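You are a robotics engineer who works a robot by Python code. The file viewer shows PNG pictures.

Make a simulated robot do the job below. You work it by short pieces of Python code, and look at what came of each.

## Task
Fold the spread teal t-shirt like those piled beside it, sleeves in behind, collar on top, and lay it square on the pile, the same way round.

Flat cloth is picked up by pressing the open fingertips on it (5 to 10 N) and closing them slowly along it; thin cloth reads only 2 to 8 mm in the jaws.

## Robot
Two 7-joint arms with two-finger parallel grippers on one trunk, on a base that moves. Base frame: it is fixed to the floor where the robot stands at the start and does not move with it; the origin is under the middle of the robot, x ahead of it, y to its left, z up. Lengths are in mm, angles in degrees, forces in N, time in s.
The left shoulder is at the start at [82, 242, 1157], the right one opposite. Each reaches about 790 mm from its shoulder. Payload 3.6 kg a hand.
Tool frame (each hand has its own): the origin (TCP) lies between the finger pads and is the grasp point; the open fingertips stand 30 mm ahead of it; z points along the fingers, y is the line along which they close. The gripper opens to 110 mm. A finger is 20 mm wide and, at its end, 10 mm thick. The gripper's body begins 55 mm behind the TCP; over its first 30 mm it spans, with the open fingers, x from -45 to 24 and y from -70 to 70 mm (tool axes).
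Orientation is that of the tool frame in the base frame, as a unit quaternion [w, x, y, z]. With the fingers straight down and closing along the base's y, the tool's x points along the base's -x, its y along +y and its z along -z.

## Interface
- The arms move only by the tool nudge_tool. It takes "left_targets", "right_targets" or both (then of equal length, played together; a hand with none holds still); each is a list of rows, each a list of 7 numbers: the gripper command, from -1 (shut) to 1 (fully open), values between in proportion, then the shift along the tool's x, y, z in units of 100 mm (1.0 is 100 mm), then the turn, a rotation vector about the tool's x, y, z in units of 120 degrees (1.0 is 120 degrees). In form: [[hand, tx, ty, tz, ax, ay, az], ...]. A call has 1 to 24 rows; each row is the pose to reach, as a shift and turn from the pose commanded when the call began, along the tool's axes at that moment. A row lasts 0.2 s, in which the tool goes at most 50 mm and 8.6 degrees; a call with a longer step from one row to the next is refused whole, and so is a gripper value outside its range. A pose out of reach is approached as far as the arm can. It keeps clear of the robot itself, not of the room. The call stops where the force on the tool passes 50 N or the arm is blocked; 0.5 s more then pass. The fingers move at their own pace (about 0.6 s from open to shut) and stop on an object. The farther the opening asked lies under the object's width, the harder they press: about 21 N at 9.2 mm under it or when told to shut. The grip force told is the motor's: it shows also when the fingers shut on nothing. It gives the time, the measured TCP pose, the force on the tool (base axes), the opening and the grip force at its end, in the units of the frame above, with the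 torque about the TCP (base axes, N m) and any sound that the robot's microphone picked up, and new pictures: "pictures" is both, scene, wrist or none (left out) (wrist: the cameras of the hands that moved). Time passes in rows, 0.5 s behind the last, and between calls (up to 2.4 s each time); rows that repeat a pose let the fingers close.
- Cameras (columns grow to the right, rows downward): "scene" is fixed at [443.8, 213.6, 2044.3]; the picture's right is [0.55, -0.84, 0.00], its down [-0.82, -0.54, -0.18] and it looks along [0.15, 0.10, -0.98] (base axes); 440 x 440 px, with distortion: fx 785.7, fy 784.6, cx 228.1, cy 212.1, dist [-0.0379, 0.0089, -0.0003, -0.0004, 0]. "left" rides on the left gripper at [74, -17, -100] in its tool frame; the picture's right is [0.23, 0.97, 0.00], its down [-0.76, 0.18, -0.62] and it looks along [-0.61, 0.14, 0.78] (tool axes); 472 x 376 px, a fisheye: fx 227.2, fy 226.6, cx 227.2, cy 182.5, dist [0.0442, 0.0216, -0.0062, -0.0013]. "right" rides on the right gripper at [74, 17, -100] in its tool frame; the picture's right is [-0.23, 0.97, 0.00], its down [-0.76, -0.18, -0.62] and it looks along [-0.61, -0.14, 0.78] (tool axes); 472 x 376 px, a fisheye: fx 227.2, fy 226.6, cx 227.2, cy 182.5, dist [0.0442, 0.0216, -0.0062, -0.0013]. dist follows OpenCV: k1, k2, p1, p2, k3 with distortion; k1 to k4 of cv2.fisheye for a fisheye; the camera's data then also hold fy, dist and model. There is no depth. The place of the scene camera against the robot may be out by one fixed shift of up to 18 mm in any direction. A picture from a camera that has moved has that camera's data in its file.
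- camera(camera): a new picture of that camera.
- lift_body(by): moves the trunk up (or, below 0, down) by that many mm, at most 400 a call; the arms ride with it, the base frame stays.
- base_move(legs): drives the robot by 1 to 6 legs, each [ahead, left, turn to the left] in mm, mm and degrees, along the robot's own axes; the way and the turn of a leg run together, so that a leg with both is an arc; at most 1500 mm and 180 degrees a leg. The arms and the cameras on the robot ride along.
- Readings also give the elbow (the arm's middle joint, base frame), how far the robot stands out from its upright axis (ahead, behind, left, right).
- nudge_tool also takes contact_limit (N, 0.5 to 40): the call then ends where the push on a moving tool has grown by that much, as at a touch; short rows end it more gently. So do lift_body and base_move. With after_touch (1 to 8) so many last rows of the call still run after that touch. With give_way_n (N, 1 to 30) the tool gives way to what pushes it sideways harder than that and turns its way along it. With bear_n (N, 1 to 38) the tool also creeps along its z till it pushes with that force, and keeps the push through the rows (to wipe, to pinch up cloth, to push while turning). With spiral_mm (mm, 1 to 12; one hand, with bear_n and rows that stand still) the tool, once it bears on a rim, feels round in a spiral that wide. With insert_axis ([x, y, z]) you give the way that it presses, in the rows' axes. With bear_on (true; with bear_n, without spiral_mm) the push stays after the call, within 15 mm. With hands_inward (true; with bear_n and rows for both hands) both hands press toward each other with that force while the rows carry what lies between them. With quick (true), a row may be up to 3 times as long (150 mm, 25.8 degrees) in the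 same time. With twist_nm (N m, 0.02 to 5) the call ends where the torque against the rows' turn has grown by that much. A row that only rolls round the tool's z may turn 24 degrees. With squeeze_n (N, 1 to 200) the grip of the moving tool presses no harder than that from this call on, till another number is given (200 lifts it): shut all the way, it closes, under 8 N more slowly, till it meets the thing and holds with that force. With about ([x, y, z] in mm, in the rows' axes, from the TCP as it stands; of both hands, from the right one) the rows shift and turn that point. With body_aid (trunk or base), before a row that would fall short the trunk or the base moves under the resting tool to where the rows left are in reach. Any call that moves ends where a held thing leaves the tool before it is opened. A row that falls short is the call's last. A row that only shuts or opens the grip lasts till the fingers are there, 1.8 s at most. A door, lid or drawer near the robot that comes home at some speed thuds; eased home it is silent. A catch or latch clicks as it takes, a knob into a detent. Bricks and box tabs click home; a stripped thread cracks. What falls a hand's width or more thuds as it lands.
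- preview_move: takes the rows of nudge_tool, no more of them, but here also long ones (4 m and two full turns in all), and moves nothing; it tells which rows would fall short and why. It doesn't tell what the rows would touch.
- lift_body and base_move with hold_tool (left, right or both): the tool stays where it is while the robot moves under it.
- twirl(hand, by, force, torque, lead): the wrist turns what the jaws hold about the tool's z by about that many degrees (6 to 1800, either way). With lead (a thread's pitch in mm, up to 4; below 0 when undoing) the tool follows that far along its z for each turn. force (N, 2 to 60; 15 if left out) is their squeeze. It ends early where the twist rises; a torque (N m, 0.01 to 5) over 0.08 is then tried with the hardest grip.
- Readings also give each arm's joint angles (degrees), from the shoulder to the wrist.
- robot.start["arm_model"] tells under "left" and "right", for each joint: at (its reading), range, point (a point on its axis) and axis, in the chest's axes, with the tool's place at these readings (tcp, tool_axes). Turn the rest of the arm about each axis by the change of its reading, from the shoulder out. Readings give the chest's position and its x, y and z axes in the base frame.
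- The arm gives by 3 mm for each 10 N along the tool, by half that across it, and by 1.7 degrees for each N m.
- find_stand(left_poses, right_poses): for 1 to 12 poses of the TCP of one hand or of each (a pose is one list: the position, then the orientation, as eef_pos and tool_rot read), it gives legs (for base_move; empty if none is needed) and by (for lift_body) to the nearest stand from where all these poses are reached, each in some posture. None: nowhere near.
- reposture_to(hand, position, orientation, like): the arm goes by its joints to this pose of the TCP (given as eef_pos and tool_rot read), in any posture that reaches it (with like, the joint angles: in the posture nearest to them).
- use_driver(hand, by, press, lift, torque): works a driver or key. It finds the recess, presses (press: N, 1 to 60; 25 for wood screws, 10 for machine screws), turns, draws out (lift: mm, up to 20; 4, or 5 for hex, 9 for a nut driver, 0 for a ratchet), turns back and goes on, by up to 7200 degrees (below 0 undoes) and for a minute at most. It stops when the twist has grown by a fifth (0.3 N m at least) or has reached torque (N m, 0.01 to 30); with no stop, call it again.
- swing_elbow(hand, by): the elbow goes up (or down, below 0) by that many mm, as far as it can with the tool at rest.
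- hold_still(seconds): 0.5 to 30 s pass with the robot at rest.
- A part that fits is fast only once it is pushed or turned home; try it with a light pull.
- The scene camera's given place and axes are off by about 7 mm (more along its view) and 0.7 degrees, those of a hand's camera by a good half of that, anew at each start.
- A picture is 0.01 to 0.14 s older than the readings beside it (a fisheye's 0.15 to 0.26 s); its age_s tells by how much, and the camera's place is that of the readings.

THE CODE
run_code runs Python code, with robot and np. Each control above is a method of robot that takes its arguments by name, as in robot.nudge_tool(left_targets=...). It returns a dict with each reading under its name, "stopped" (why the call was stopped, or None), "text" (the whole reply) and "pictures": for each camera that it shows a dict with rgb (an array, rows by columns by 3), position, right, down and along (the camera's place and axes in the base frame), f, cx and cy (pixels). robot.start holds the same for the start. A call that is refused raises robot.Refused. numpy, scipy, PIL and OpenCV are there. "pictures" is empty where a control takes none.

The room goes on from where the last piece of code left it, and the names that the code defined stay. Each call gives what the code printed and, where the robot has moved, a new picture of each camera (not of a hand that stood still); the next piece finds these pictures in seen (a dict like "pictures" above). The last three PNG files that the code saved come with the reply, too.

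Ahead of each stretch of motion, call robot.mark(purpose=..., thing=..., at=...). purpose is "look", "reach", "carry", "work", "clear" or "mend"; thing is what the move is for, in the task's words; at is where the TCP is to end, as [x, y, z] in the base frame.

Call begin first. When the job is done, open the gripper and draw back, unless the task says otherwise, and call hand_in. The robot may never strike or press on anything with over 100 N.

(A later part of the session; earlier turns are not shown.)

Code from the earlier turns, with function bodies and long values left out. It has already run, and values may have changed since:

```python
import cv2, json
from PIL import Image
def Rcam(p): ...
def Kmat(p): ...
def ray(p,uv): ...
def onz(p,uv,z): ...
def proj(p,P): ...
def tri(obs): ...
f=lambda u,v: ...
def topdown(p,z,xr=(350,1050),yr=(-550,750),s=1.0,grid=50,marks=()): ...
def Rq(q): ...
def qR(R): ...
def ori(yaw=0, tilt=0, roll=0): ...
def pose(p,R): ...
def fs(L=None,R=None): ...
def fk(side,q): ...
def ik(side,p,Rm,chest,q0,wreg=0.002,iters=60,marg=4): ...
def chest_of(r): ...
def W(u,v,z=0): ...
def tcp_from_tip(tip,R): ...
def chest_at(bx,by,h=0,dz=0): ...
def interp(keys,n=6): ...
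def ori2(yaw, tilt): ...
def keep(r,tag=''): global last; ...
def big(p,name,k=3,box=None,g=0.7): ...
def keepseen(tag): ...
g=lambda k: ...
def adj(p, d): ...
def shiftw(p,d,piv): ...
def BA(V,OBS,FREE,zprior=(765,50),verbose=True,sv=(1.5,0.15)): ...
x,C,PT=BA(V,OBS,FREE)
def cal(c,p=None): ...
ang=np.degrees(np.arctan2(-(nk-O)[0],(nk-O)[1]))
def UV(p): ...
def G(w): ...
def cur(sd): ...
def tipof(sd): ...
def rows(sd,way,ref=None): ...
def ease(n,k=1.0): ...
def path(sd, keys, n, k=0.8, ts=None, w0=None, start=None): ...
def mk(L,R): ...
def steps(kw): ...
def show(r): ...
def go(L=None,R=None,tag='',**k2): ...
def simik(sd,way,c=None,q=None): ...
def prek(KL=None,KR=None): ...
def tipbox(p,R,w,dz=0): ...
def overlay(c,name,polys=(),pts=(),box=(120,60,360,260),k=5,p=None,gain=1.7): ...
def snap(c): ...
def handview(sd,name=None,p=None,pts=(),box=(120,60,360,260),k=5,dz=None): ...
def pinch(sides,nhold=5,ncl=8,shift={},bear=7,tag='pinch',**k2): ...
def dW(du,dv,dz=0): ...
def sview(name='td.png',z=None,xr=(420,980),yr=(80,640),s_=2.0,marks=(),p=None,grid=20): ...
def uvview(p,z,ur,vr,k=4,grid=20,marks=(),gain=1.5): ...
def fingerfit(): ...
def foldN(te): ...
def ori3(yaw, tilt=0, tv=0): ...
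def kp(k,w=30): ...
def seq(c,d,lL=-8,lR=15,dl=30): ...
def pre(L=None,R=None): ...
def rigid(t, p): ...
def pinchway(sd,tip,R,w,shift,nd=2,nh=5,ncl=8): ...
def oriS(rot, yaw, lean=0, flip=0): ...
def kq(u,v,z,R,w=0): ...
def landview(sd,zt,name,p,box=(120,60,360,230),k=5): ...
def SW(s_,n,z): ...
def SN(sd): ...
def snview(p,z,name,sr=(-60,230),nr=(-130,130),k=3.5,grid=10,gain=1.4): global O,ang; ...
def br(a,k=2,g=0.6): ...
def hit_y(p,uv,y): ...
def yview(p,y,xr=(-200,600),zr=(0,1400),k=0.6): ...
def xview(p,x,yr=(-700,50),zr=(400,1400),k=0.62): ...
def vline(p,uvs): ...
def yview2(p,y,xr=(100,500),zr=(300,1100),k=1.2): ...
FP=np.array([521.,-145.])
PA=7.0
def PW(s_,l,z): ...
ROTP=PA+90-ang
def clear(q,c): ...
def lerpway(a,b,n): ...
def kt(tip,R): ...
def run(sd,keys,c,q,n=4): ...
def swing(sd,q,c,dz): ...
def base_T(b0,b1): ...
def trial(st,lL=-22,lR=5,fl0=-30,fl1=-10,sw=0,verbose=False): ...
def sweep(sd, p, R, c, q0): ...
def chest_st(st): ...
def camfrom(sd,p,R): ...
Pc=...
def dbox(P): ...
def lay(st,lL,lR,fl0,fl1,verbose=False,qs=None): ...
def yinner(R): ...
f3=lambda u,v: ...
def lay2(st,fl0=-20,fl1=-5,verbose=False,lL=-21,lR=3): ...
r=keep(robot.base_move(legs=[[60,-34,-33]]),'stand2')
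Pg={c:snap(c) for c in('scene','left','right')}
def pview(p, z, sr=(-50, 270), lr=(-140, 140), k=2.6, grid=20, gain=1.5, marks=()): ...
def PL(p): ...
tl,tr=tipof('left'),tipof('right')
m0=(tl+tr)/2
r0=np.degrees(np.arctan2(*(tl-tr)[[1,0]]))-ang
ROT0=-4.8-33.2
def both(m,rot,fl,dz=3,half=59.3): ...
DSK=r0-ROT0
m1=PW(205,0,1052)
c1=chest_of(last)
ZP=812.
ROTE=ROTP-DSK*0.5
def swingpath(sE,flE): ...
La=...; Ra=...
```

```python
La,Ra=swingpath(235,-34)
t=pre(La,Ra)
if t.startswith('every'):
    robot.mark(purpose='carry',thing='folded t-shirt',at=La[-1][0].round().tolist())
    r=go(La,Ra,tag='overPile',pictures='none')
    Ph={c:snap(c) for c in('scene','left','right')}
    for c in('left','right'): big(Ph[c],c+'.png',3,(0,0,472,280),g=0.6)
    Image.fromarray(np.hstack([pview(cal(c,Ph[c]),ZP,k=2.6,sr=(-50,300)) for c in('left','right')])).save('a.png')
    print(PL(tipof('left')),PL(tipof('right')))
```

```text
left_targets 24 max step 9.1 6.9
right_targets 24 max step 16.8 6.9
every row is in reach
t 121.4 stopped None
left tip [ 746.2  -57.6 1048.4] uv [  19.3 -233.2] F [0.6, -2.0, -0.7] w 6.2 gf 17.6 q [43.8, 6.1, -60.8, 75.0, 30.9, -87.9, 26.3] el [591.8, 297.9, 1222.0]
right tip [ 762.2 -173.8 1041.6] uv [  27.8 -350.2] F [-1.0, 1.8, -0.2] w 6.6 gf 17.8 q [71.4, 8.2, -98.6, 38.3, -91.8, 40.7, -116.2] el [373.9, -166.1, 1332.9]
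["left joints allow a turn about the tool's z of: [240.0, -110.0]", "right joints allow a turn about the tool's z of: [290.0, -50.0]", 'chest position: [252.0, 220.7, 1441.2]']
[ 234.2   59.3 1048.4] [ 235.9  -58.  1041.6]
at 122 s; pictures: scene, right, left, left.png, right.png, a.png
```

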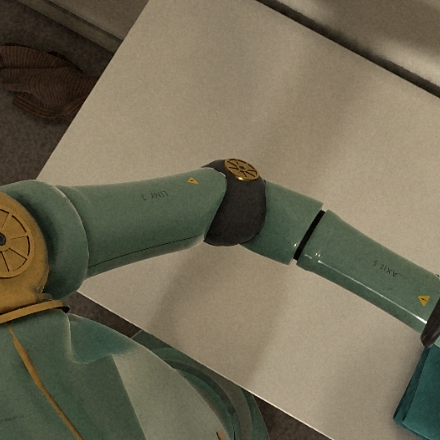

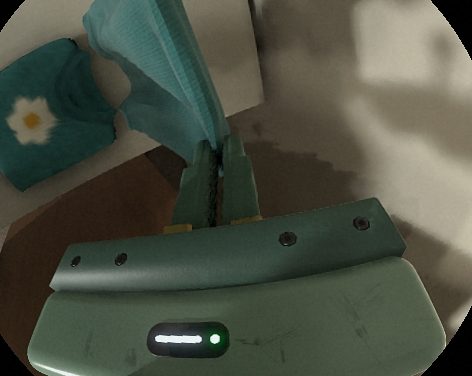

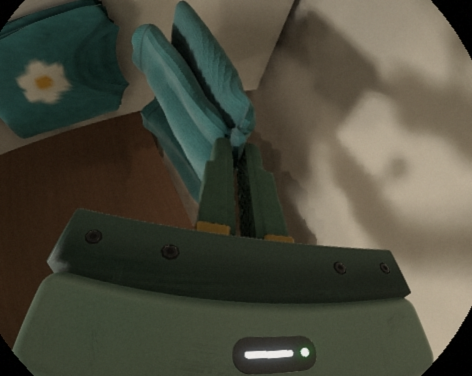

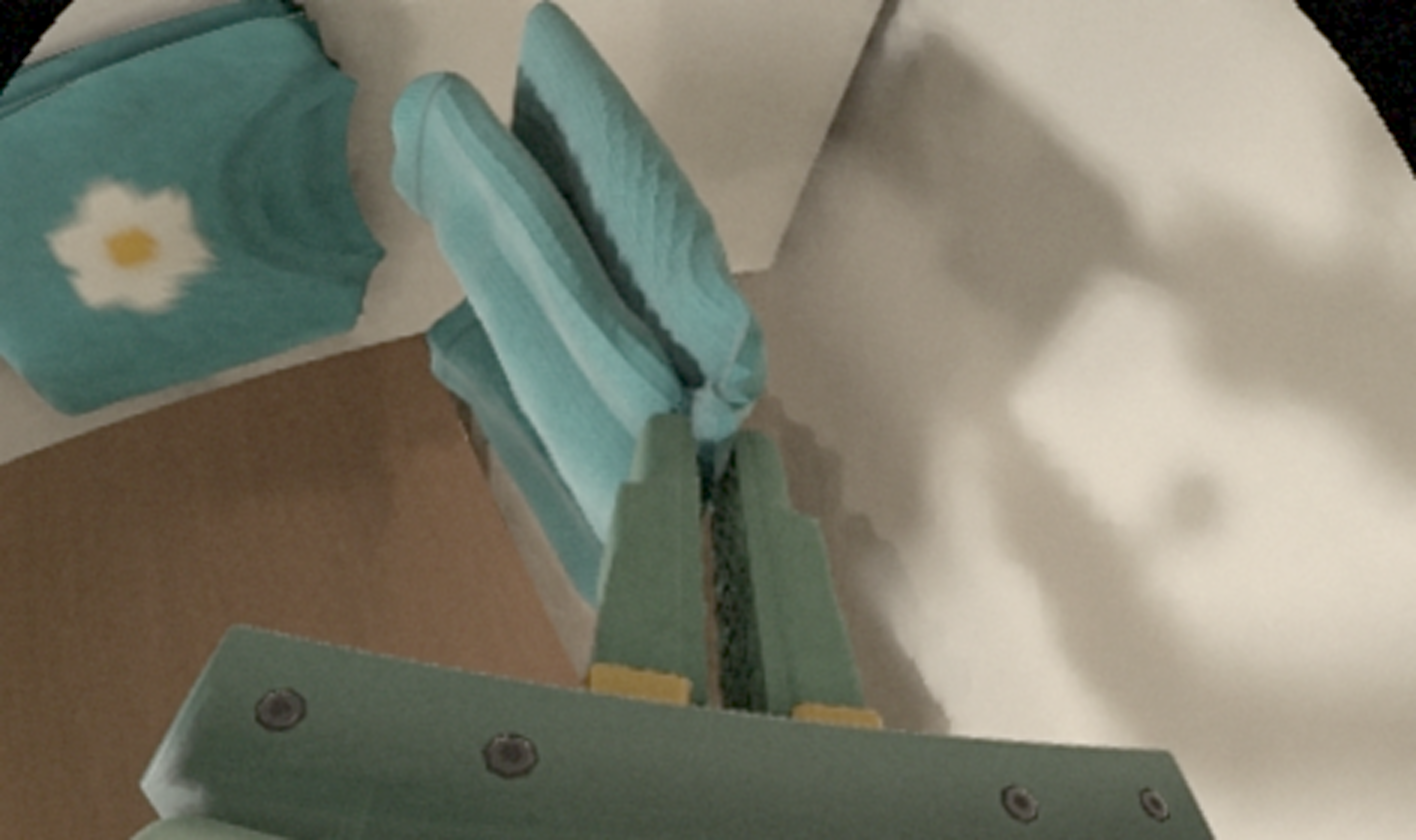

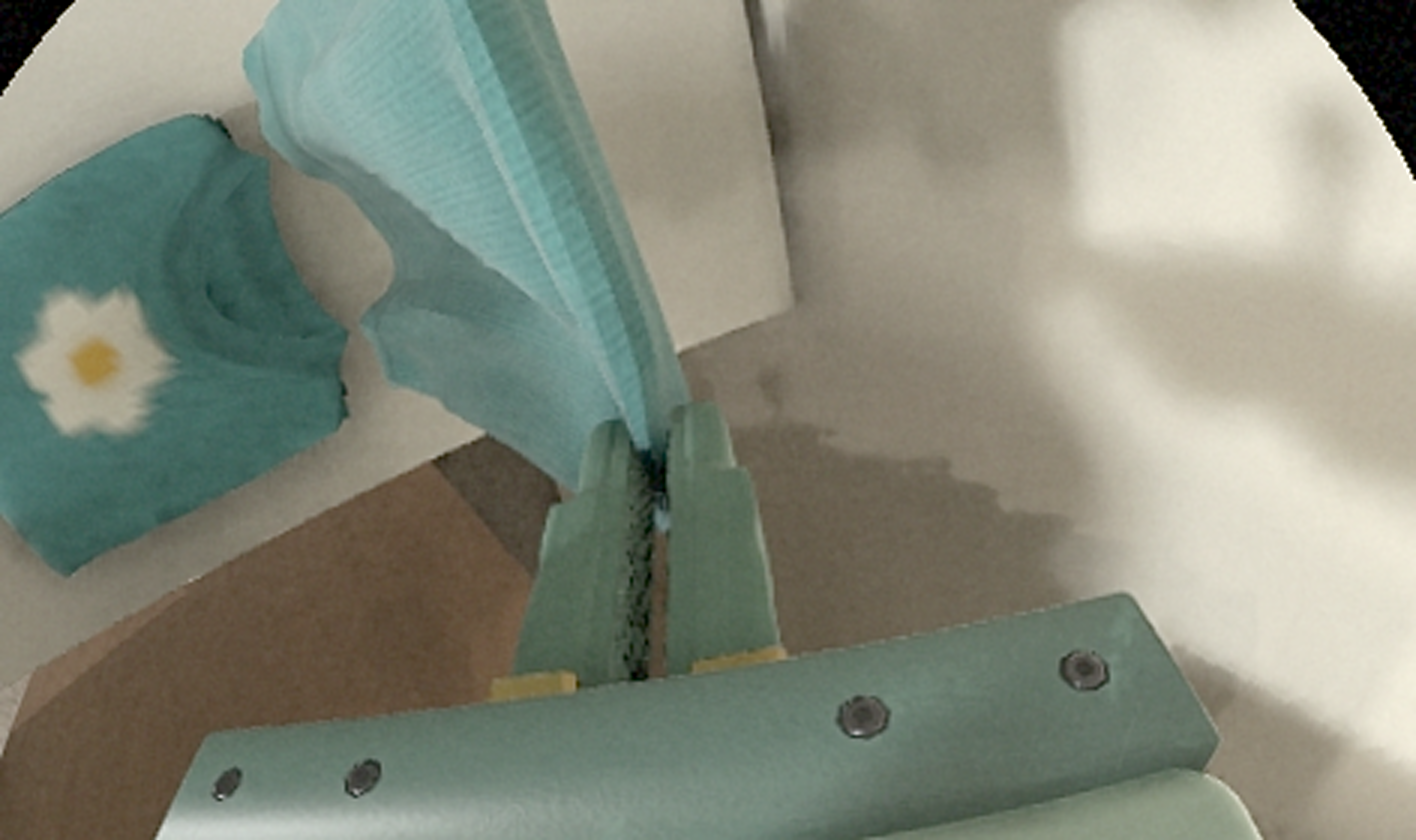

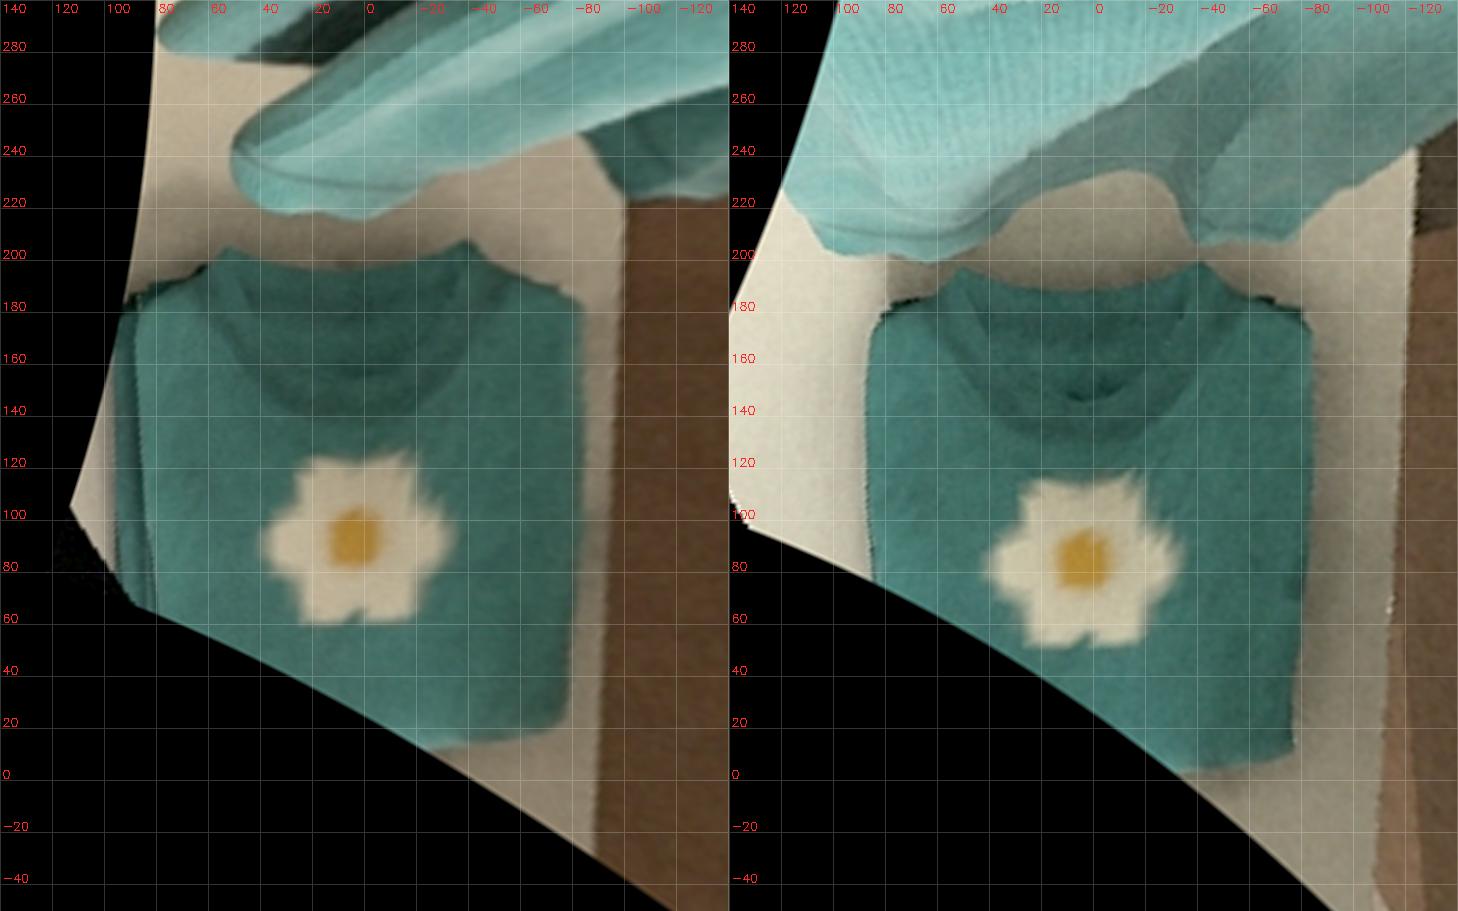

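```python
print(ROTE, ZP)
print(PL(tipof('left')), PL(tipof('right')))
print(last['text'])
```

```text
92.45315281750938 812.0
[ 234.2   59.3 1048.4] [ 235.9  -58.  1041.6]
t: 121.4
left_eef_pos: [729.6, -48.5, 1071.6]
left_tool_rot: [0.322, 0.67, 0.662, 0.096]
left_wrist_force: [0.6, -2.0, -0.7]
left_moment: [-0.01, -0.02, -0.05]
left_gripper_width: 6.2
left_finger_force: 17.6
left_joint angles: [43.8, 6.1, -60.8, 75.0, 30.9, -87.9, 26.3]
left_elbow: [591.8, 297.9, 1222.0]
right_eef_pos: [745.7, -177.3, 1066.4]
right_tool_rot: [0.176, 0.633, 0.716, 0.236]
right_wrist_force: [-1.0, 1.8, -0.2]
right_moment: [0.06, -0.01, 0.0]
right_gripper_width: 6.6
right_finger_force: 17.8
right_joint angles: [71.4, 8.2, -98.6, 38.3, -91.8, 40.7, -116.2]
right_elbow: [373.9, -166.1, 1332.9]
left joints allow a turn about the tool's z of: [240.0, -110.0]
right joints allow a turn about the tool's z of: [290.0, -50.0]
trunk travel left (down, up): [-554.0, 209.0]
robot x, y, heading: [247.9, 226.2, -33.0]
stands out: [670.0, 290.0, 320.0, 330.0]
chest position: [252.0, 220.7, 1441.2]
chest axes: [[0.8389, -0.5442, -0.0145], [0.5442, 0.8389, 0.0001], [0.0121, -0.0079, 0.9999]]
at 122 s; pictures: none, as the robot has not moved
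```

```python
LC=3.0
ks=[(226,180,-34),(205,149,-32),(170,132,-28),(105,82,-20),(40,32,-12)]
KL=[];KR=[]
for s_,h,fl in ks:
    a,b=both(PW(s_,LC,ZP+h),ROTE,fl); KL.append(a); KR.append(b)
P_=np.array([(235,233)]+[k[:2] for k in ks],float); d=np.linalg.norm(np.diff(P_,axis=0),axis=1); ts=np.r_[0,np.cumsum(d)]/d.sum()
L=path('left',KL,24,k=0.7,ts=ts,w0=0); R=path('right',KR,24,k=0.7,ts=ts,w0=0)
pre(L,R)
for a,b in zip(L,R):
    ta=a[0]+30*a[1].as_matrix()[:,2]; tb=b[0]+30*b[1].as_matrix()[:,2]
    print(PL(ta),PL(tb),a[2],b[2])
```

```text
left_targets 24 max step 15.6 1.7
right_targets 24 max step 15.5 1.7
every row is in reach
[ 232.3   61.1 1046.4] [ 233.9  -58.  1040. ] 0.0 0.0
[ 229.7   63.5 1043.5] [ 231.   -57.9 1037.4] 0.0 0.0
[ 226.2   66.3 1039.5] [ 227.3  -57.8 1033.8] 0.0 0.0
[ 221.8   69.1 1034.1] [ 222.7  -57.8 1028.9] 0.0 0.0
[ 216.6   71.5 1027.4] [ 217.2  -57.7 1022.5] 0.0 0.0
[ 210.4   73.2 1019.3] [ 210.9  -57.6 1014.8] 0.0 0.0
[ 203.5   73.6 1008.3] [ 204.   -57.6 1004.1] 0.0 0.0
[195.7  73.4 995. ] [196.3 -57.6 990.7] 0.0 0.0
[185.5  73.3 985. ] [186.1 -57.6 980.7] 0.0 0.0
[171.3  73.3 978.5] [171.9 -57.6 974.2] 0.0 0.0
[156.2  73.2 971.8] [156.9 -57.6 967.5] 0.0 0.0
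[142.8  73.2 963. ] [143.6 -57.7 958.7] 0.0 0.0
[129.9  73.2 953. ] [130.7 -57.7 948.8] 0.0 0.0
[117.5  73.2 942.5] [118.4 -57.7 938.3] 0.0 0.0
[105.5  73.2 932.2] [106.4 -57.7 928.1] 0.0 0.0
[ 93.8  73.2 922.7] [ 94.8 -57.7 918.5] 0.0 0.0
[ 82.7  73.2 913.8] [ 83.7 -57.7 909.7] 0.0 0.0
[ 72.4  73.2 905.6] [ 73.5 -57.7 901.5] 0.0 0.0
[ 63.   73.2 898.1] [ 64.1 -57.7 894. ] 0.0 0.0
[ 54.7  73.2 891.5] [ 55.8 -57.7 887.3] 0.0 0.0
[ 47.5  73.1 885.7] [ 48.7 -57.8 881.6] 0.0 0.0
[ 41.5  73.1 880.9] [ 42.7 -57.8 876.8] 0.0 0.0
[ 36.8  73.1 877.1] [ 38.  -57.8 873. ] 0.0 0.0
[ 33.4  73.1 874.4] [ 34.7 -57.8 870.3] 0.0 0.0
at 123 s; pictures: scene
```

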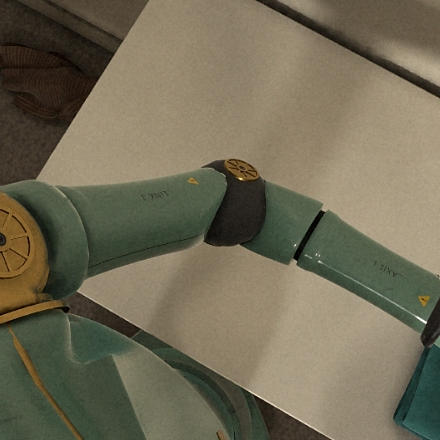

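```python
def totip(w,op=0): return (w[0]+30*w[1].as_matrix()[:,2],w[1],op)
def lay(ks,n,k=0.7,lc=None):
    lc=LC if lc is None else lc
    KL=[];KR=[]
    for s_,h,fl in ks:
        a,b=both(PW(s_,lc,ZP+h),ROTE,fl); KL.append(totip(a)); KR.append(totip(b))
    m=PL((tipof('left')+tipof('right'))/2)
    P_=np.array([(m[0],m[2]-ZP)]+[q[:2] for q in ks],float); d=np.linalg.norm(np.diff(P_,axis=0),axis=1); ts=np.r_[0,np.cumsum(d)]/d.sum()
    return path('left',KL,n,k=k,ts=ts,w0=0),path('right',KR,n,k=k,ts=ts,w0=0)
L,R=lay(ks,24)
pre(L,R)
c=chest_of(last)
oR=simik('right',R); oL=simik('left',L)
for a,b,o,o2 in zip(L,R,oR,oL):
    print(PL(totip(a)[0]),PL(totip(b)[0]),round(float(np.max(o[0])),1),round(float(np.max(o2[0])),1),round(clear(o[1],c)))
```

```text
left_targets 24 max step 16.5 1.7
right_targets 24 max step 16.4 1.7
every row is in reach
[ 234.2   59.7 1043.4] [ 235.8  -57.9 1036.8] 0.3 0.1 134
[ 233.8   60.2 1036.8] [ 235.5  -57.7 1030.2] 0.3 0.1 138
[ 232.9   60.7 1028.5] [ 234.5  -57.4 1022.1] 0.0 0.1 138
[ 231.3   61.3 1018.8] [ 232.9  -57.1 1012.5] 0.1 0.1 137
[ 228.8   61.8 1008. ] [ 230.5  -56.7 1001.9] 0.1 0.2 137
[225.5  62.2 996.4] [227.3 -56.3 990.4] 0.2 0.2 137
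[220.2  62.5 983.8] [222.  -56.1 977.8] 0.2 0.2 139
[211.2  62.4 971. ] [213.  -56.2 965. ] 0.3 0.3 136
[200.   62.3 961.1] [201.8 -56.3 955.1] 0.2 0.2 123
[185.   62.3 954.2] [186.8 -56.3 948.2] 0.1 0.2 109
[169.2  62.3 947.1] [171.  -56.3 941.1] 0.0 0.2 97
[155.1  62.3 937.8] [156.9 -56.3 931.8] 0.0 0.2 90
[141.4  62.3 927.5] [143.2 -56.3 921.5] 0.2 0.3 84
[128.3  62.3 916.7] [130.1 -56.3 910.7] 0.1 0.3 79
[115.6  62.3 906.2] [117.4 -56.3 900.2] 0.2 0.3 74
[103.2  62.3 896.3] [105.  -56.3 890.3] 0.1 0.3 70
[ 91.4  62.3 887.2] [ 93.2 -56.3 881.2] 0.1 0.3 66
[ 80.5  62.3 878.8] [ 82.3 -56.3 872.8] 0.1 0.3 63
[ 70.5  62.3 871.2] [ 72.3 -56.3 865.2] 0.1 0.2 60
[ 61.7  62.3 864.4] [ 63.5 -56.3 858.4] 0.1 0.2 57
[ 54.1  62.3 858.5] [ 55.9 -56.3 852.5] 0.1 0.2 55
[ 47.7  62.3 853.6] [ 49.5 -56.3 847.6] 0.1 0.2 53
[ 42.7  62.3 849.8] [ 44.5 -56.3 843.8] 0.1 0.1 51
[ 39.1  62.3 847. ] [ 40.9 -56.3 841. ] 0.0 0.1 51
at 123 s; pictures: scene
```

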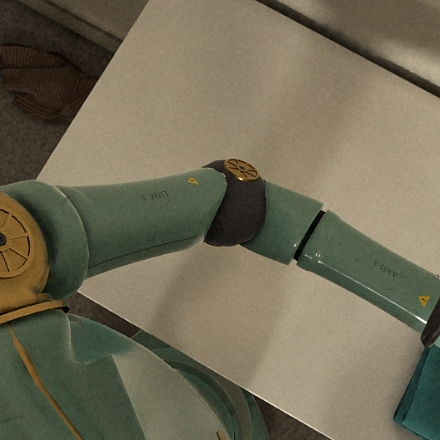

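```python
robot.mark(purpose='carry',thing='folded teal t-shirt onto the pile',at=[round(float(x)) for x in R[-1][0]])
r=go(L,R,tag='lay1',pictures='none')
print(PL(tipof('left')),PL(tipof('right')))
pl=snap('left'); pr=snap('right')
big(pl,'a.png',2); big(pr,'b.png',2)
im=np.hstack([pview(cal('left',pl),ZP+12),pview(cal('right',pr),ZP+12)]); Image.fromarray(im).save('c.png')
```

```text
t 128.1 stopped None
left tip [552.8 -79.5 847.7] uv [-175.2 -242.7] F [1.2, -2.2, 0.2] w 6.2 gf 17.3 q [34.8, -11.0, -78.8, 41.7, 28.7, -54.5, 33.7] el [496.9, 244.9, 1194.1]
right tip [ 568.  -196.3  841.7] uv [-167.4 -360.1] F [-0.6, 2.6, 0.4] w 6.2 gf 16.4 q [55.4, 14.7, -107.6, 37.8, -95.6, 41.7, -116.6] el [315.1, -171.0, 1254.0]
["left joints allow a turn about the tool's z of: [230.0, 0.0]", "right joints allow a turn about the tool's z of: [290.0, -50.0]", 'chest position: [251.8, 220.7, 1440.2]']
[ 39.5  61.1 847.7] [ 40.4 -56.6 841.7]
at 128 s; pictures: scene, right, left, a.png, b.png, c.png
```

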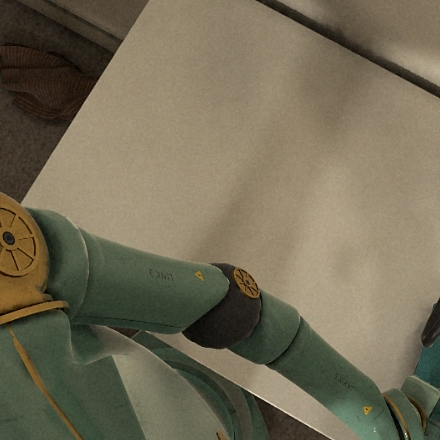

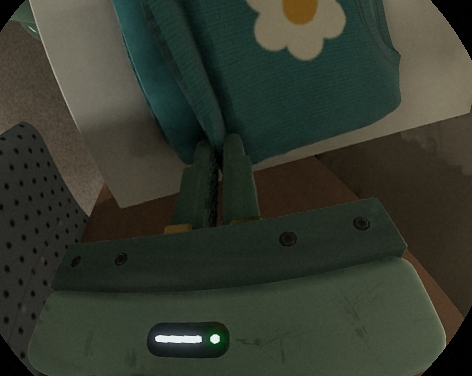

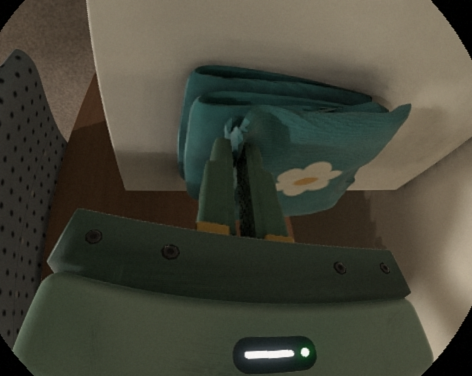

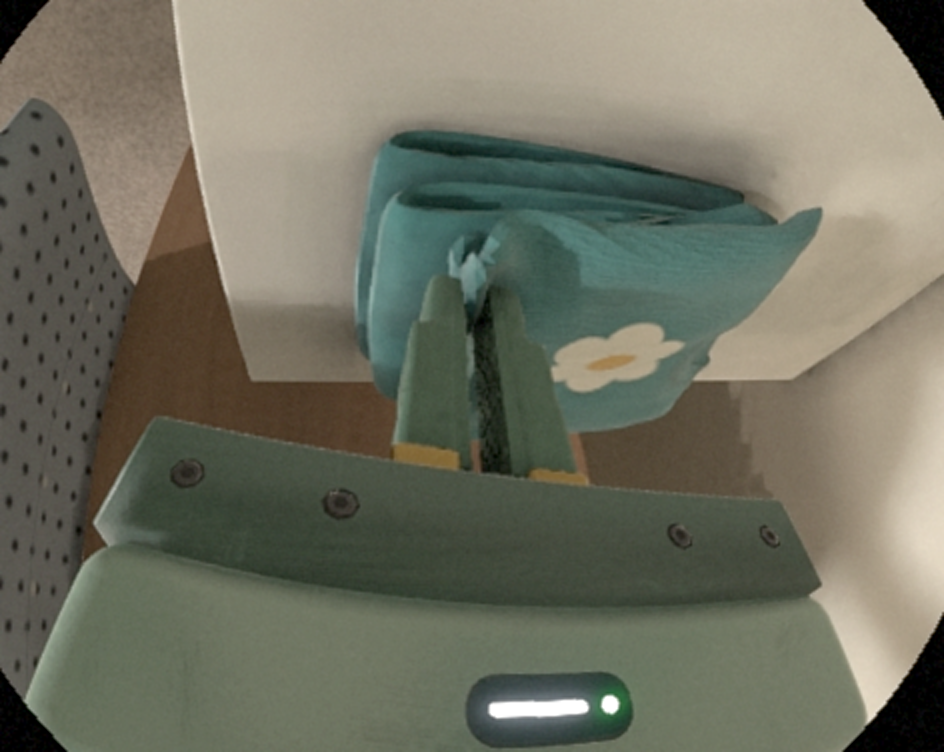

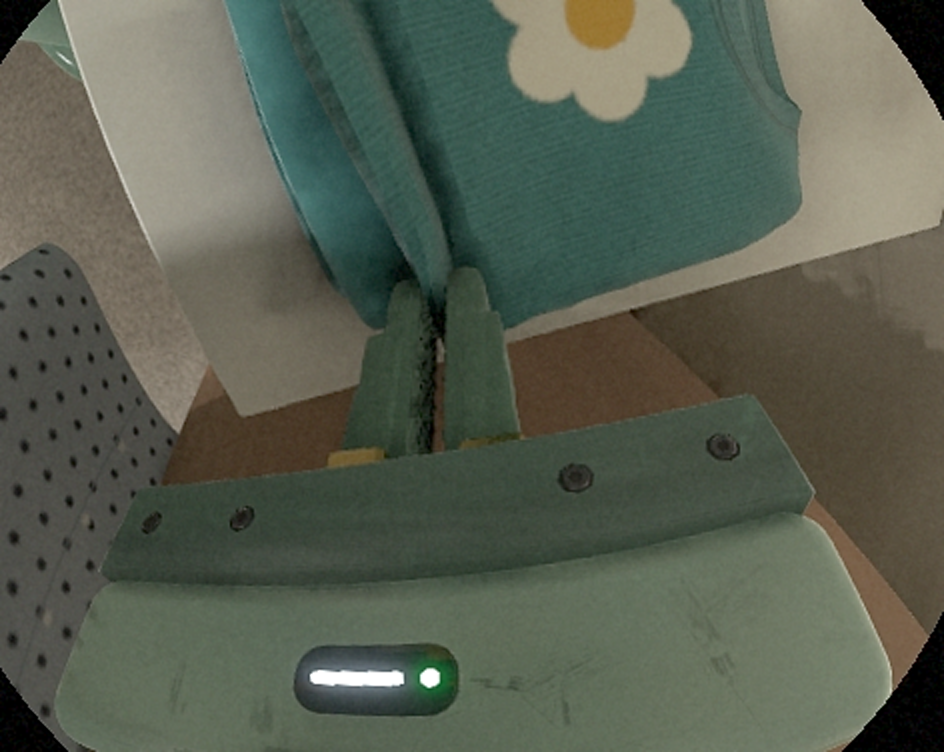

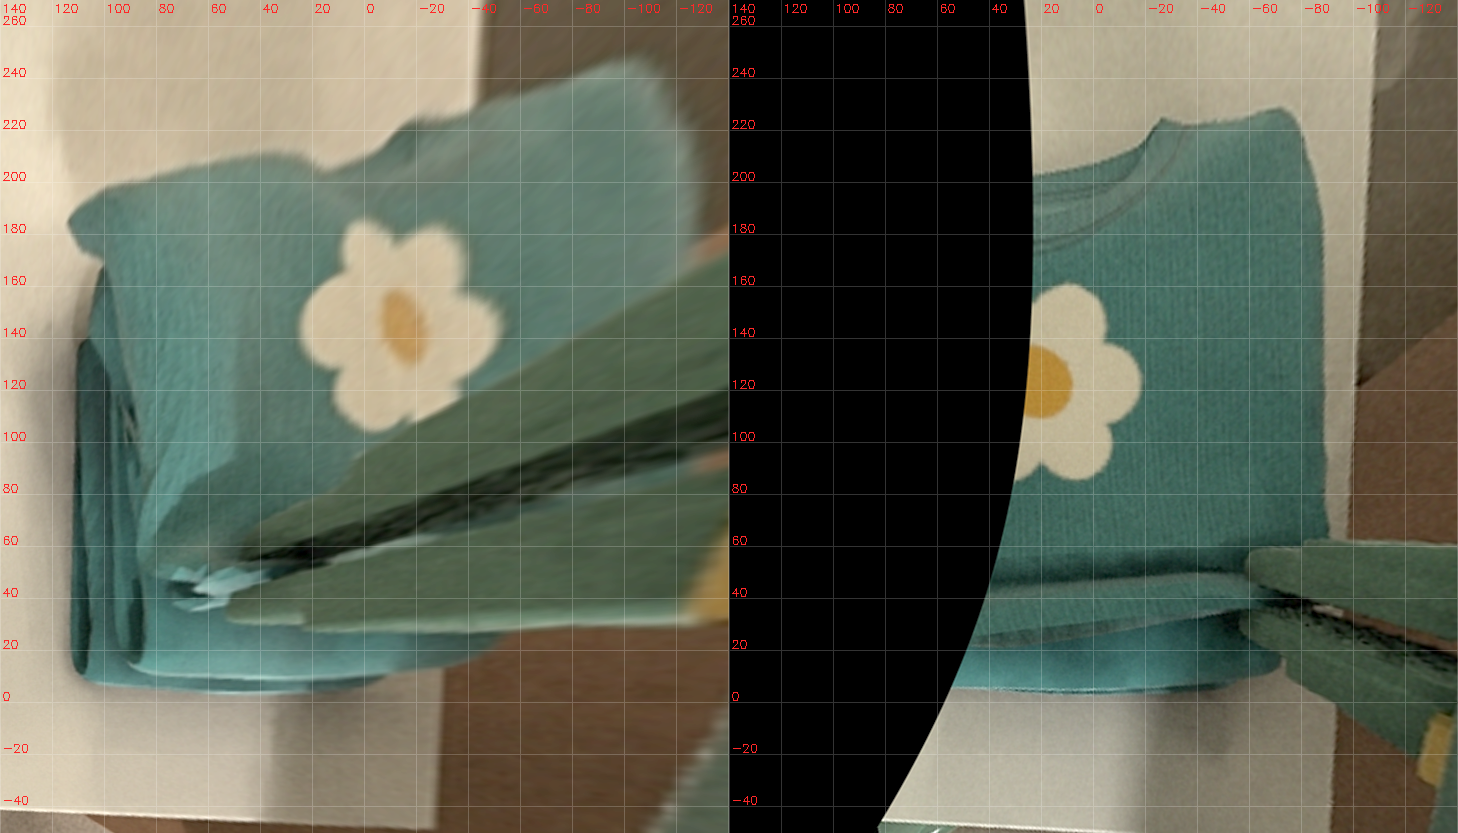

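```python
big(pl,'a.png',5,(170,50,430,230)); big(pr,'b.png',4,(100,0,420,190))
```

```text
at 128 s; pictures: a.png, b.png
```

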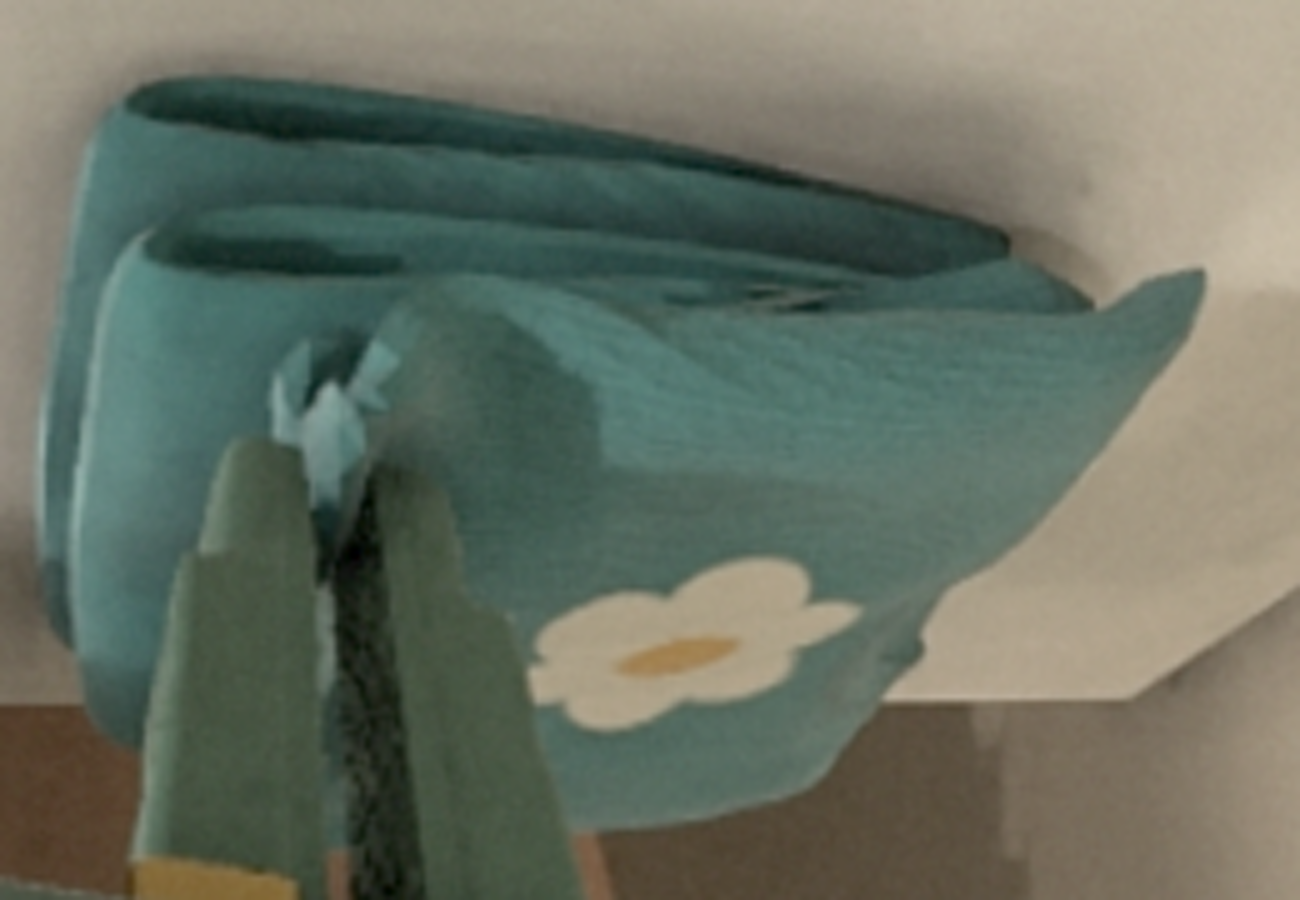

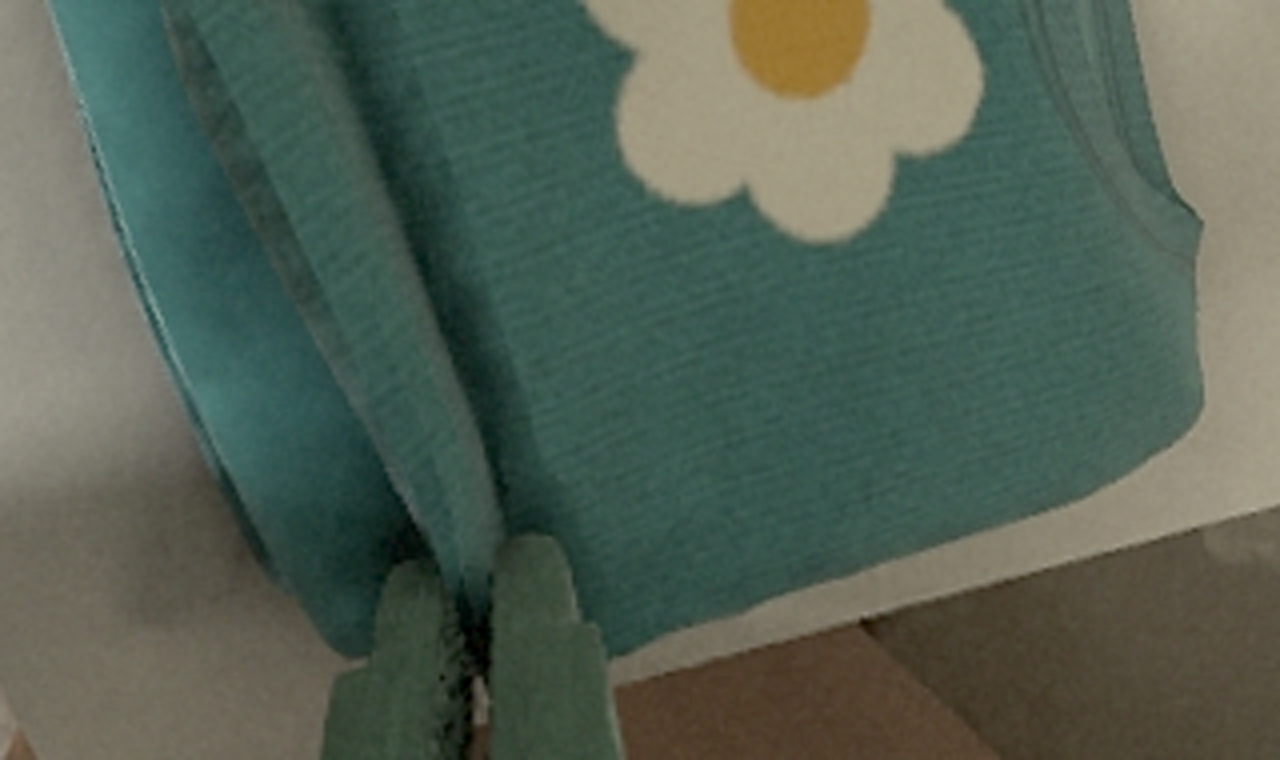

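```python
cl,cr=cal('left',pl),cal('right',pr)
fl_=lambda x,y:(170+x/5-0.4,50+y/5-0.4); fr_=lambda x,y:(100+x/4-0.375,y/4-0.375)
for n,a,b in [('flower',fl_(678,657),fr_(800,22)),('neckR',fl_(922,650),fr_(1202,220)),('shoulderR',fl_(812,788),fr_(1200,410))]:
    X,e=tri([(cl,a),(cr,b)]); print(n,PL(X),e)
print('cams',PL(cl['position']),PL(cr['position']))
for z in (800,812,824,836,848):
    print(z,'Lshoulder',PL(onz(cl,[fl_(1203,270)],z)[0]),'Lside',PL(onz(cl,[fl_(800,315)],z)[0]),'Lrimcorner',PL(onz(cl,[fl_(430,280)],z)[0]),'pile2corner',PL(onz(cl,[fl_(150,235)],z)[0]))
for z in (812,824,836,848):
    print(z,'Rneck',PL(onz(cr,[fr_(1202,220)],z)[0]),'Rsh',PL(onz(cr,[fr_(1200,410)],z)[0]),'Rside',PL(onz(cr,[fr_(800,590)],z)[0]),'flower',PL(onz(cr,[fr_(800,22)],z)[0]))
```

```text
flower [114.5  21.  843.6] [2.5, 2.5]
neckR [235.  -27.3 816.2] [0.7, 0.7]
shoulderR [212.4 -65.8 838.2] [1.7, 1.7]
cams [  0.3 177.5 932.1] [ 34.    9.4 980.3]
800 Lshoulder [226.2 100.  800. ] Lside [135.2  67.6 800. ] Lrimcorner [ 63.6  65.5 800. ] pile2corner [ 18.9  70.7 800. ]
812 Lshoulder [205.7 107.  812. ] Lside [122.9  77.6 812. ] Lrimcorner [ 57.9  75.7 812. ] pile2corner [ 17.2  80.4 812. ]
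824 Lshoulder [185.2 114.  824. ] Lside [110.7  87.6 824. ] Lrimcorner [ 52.1  85.8 824. ] pile2corner [ 15.5  90.1 824. ]
836 Lshoulder [164.6 121.1 836. ] Lside [ 98.4  97.5 836. ] Lrimcorner [ 46.3  96.  836. ] pile2corner [ 13.8  99.8 836. ]
848 Lshoulder [144.1 128.1 848. ] Lside [ 86.2 107.5 848. ] Lrimcorner [ 40.6 106.2 848. ] pile2corner [ 12.1 109.5 848. ]
812 Rneck [239.  -28.4 812. ] Rsh [242.4 -79.6 812. ] Rside [113.1 -96.4 812. ] flower [129.7  22.6 812. ]
824 Rneck [224.4 -25.7 824. ] Rsh [227.5 -73.3 824. ] Rside [107.4 -88.8 824. ] flower [122.9  21.6 824. ]
836 Rneck [209.8 -23.  836. ] Rsh [212.7 -66.9 836. ] Rside [101.8 -81.3 836. ] flower [116.1  20.7 836. ]
848 Rneck [195.2 -20.3 848. ] Rsh [197.8 -60.6 848. ] Rside [ 96.2 -73.7 848. ] flower [109.2  19.8 848. ]
at 128 s; pictures: none, as the robot has not moved
```

```python
Image.fromarray(pview(cr,840,sr=(-10,250),lr=(-110,50),k=4.2,gain=2.0)).save('a.png')
Image.fromarray(pview(cl,836,sr=(-10,250),lr=(-110,140),k=4.0,gain=1.6)).save('b.png')
print(ang,DSK,ROTE,ang+ROTE,ang+ROTE+DSK)
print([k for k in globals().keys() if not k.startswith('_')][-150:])
```

```text
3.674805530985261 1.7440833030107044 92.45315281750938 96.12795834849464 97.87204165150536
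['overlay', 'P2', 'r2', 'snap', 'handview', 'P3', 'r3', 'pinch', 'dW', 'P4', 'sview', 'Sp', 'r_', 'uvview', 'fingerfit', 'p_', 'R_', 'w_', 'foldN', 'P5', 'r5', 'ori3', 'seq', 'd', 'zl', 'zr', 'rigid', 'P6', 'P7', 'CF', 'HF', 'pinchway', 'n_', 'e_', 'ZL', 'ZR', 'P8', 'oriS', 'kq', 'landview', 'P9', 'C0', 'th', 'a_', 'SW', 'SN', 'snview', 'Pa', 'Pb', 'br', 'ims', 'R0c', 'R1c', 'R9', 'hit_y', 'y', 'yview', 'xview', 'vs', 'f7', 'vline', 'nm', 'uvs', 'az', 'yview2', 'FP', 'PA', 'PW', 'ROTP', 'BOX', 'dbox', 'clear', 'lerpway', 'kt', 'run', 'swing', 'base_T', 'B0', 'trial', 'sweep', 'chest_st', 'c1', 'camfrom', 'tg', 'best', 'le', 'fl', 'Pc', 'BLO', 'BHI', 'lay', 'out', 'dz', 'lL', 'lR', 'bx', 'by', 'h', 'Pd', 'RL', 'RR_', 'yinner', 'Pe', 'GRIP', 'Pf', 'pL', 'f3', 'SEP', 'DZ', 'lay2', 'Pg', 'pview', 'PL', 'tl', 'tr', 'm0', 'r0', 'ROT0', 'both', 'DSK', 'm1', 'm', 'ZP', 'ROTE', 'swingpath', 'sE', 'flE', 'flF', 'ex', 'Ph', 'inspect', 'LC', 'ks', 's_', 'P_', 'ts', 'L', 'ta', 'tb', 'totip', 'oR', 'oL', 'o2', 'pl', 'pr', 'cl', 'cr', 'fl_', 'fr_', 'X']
at 128 s; pictures: a.png, b.png
```

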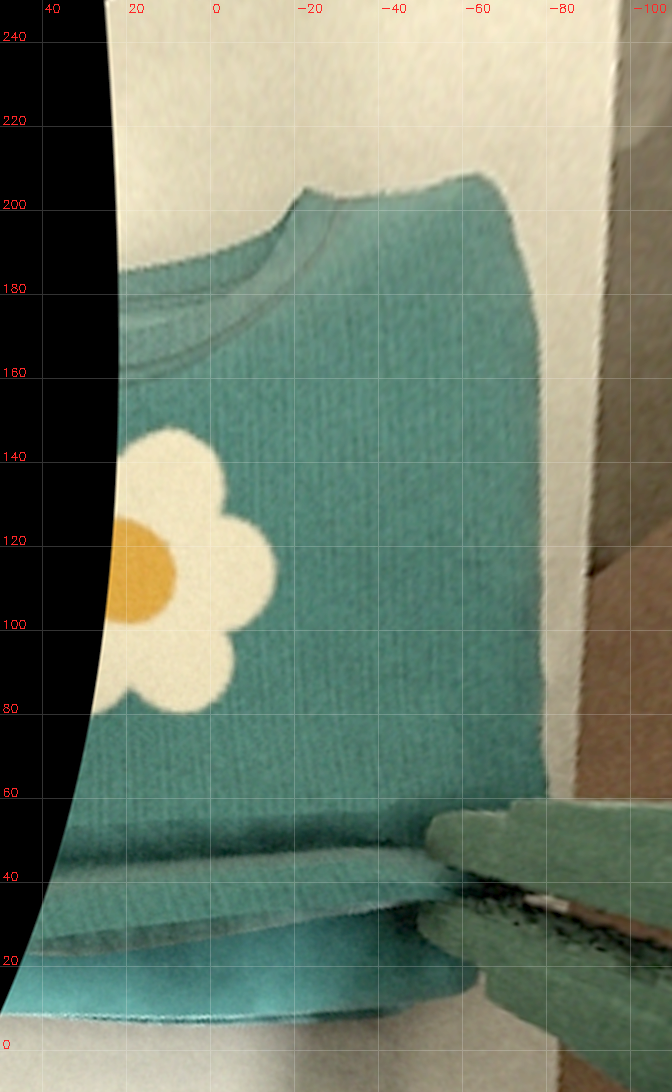

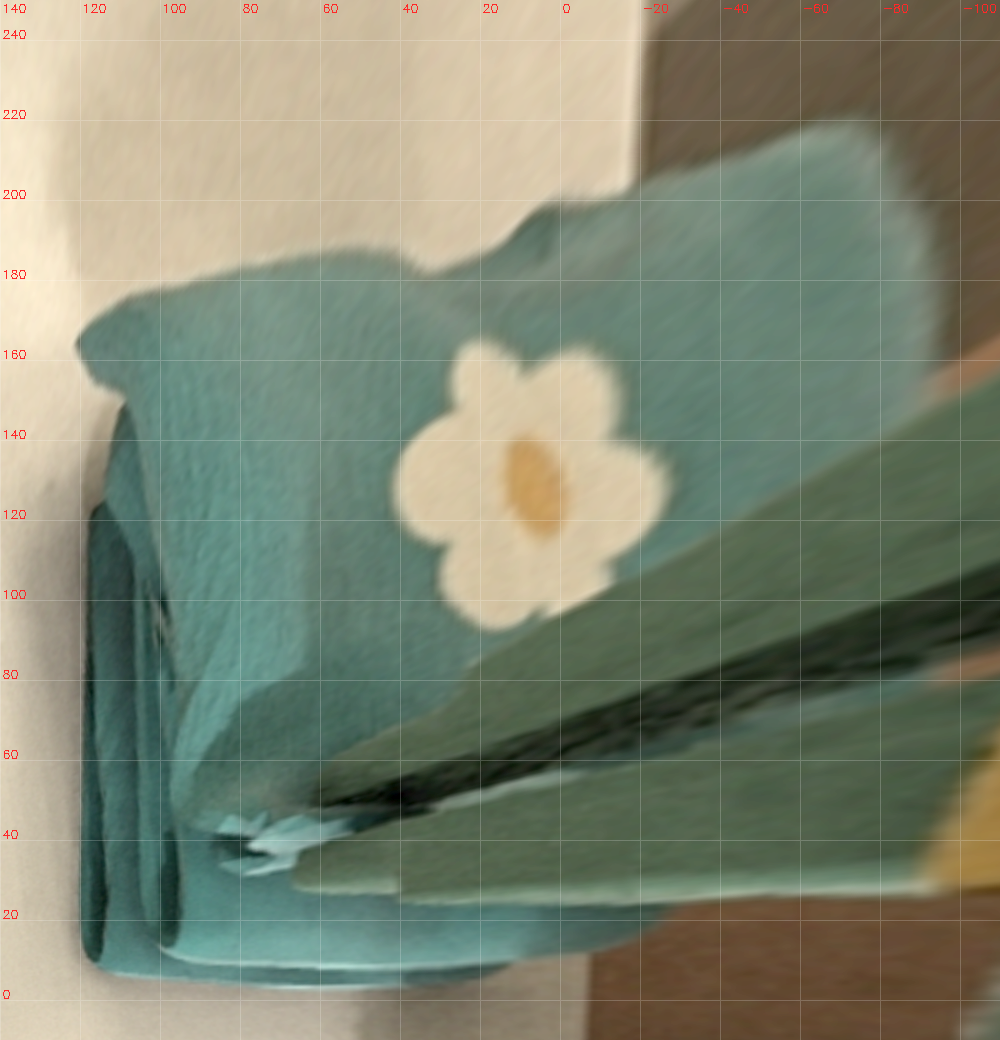

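```python
a,b=both(PW(16.5,1.0,ZP+23),ROTE-2.5,-9)
L=path('left',[totip(a)],7,k=0.8,w0=0); R=path('right',[totip(b)],7,k=0.8,w0=0)
t=pre(L,R); print(PL(totip(a)[0]),PL(totip(b)[0]))
c=chest_of(last); print([round(clear(o[1],c)) for o in simik('right',R)])
if t.startswith('every'):
    robot.mark(purpose='carry',thing='folded teal t-shirt, square on the pile',at=[round(float(x)) for x in R[-1][0]])
    r=go(L,R,tag='lay2',pictures='none')
    print(PL(tipof('left')),PL(tipof('right')))
    pl=snap('left'); pr=snap('right'); cl,cr=cal('left',pl),cal('right',pr)
    Image.fromarray(pview(cr,836,sr=(-30,240),lr=(-110,50),k=4.0,gain=2.0)).save('a.png')
    big(pl,'b.png',5,(170,50,430,230))
```

```text
left_targets 7 max step 4.4 0.9
right_targets 7 max step 5.4 0.8
every row is in reach
[ 18.2  60.3 838. ] [ 14.8 -58.3 832. ]
[48, 46, 44, 42, 40, 39, 38]
t 129.9 stopped None
left tip [533.  -82.4 838.2] uv [-195.1 -244.2] F [3.0, -2.1, 3.6] w 6.6 gf 18.0 q [38.2, -12.5, -89.5, 37.9, 38.9, -48.5, 32.5] el [500.1, 234.0, 1203.9]
right tip [ 543.2 -200.6  832.7] uv [-192.5 -362.9] F [0.5, 3.3, 2.0] w 6.2 gf 17.2 q [55.2, 16.9, -109.6, 40.7, -97.4, 42.3, -111.5] el [306.1, -179.1, 1253.9]
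["left joints allow a turn about the tool's z of: [220.0, 0.0]", "right joints allow a turn about the tool's z of: [290.0, -60.0]", 'chest position: [252.0, 221.2, 1440.2]']
[ 19.5  60.7 838.2] [ 15.2 -57.9 832.7]
at 130 s; pictures: scene, right, left, a.png, b.png
```

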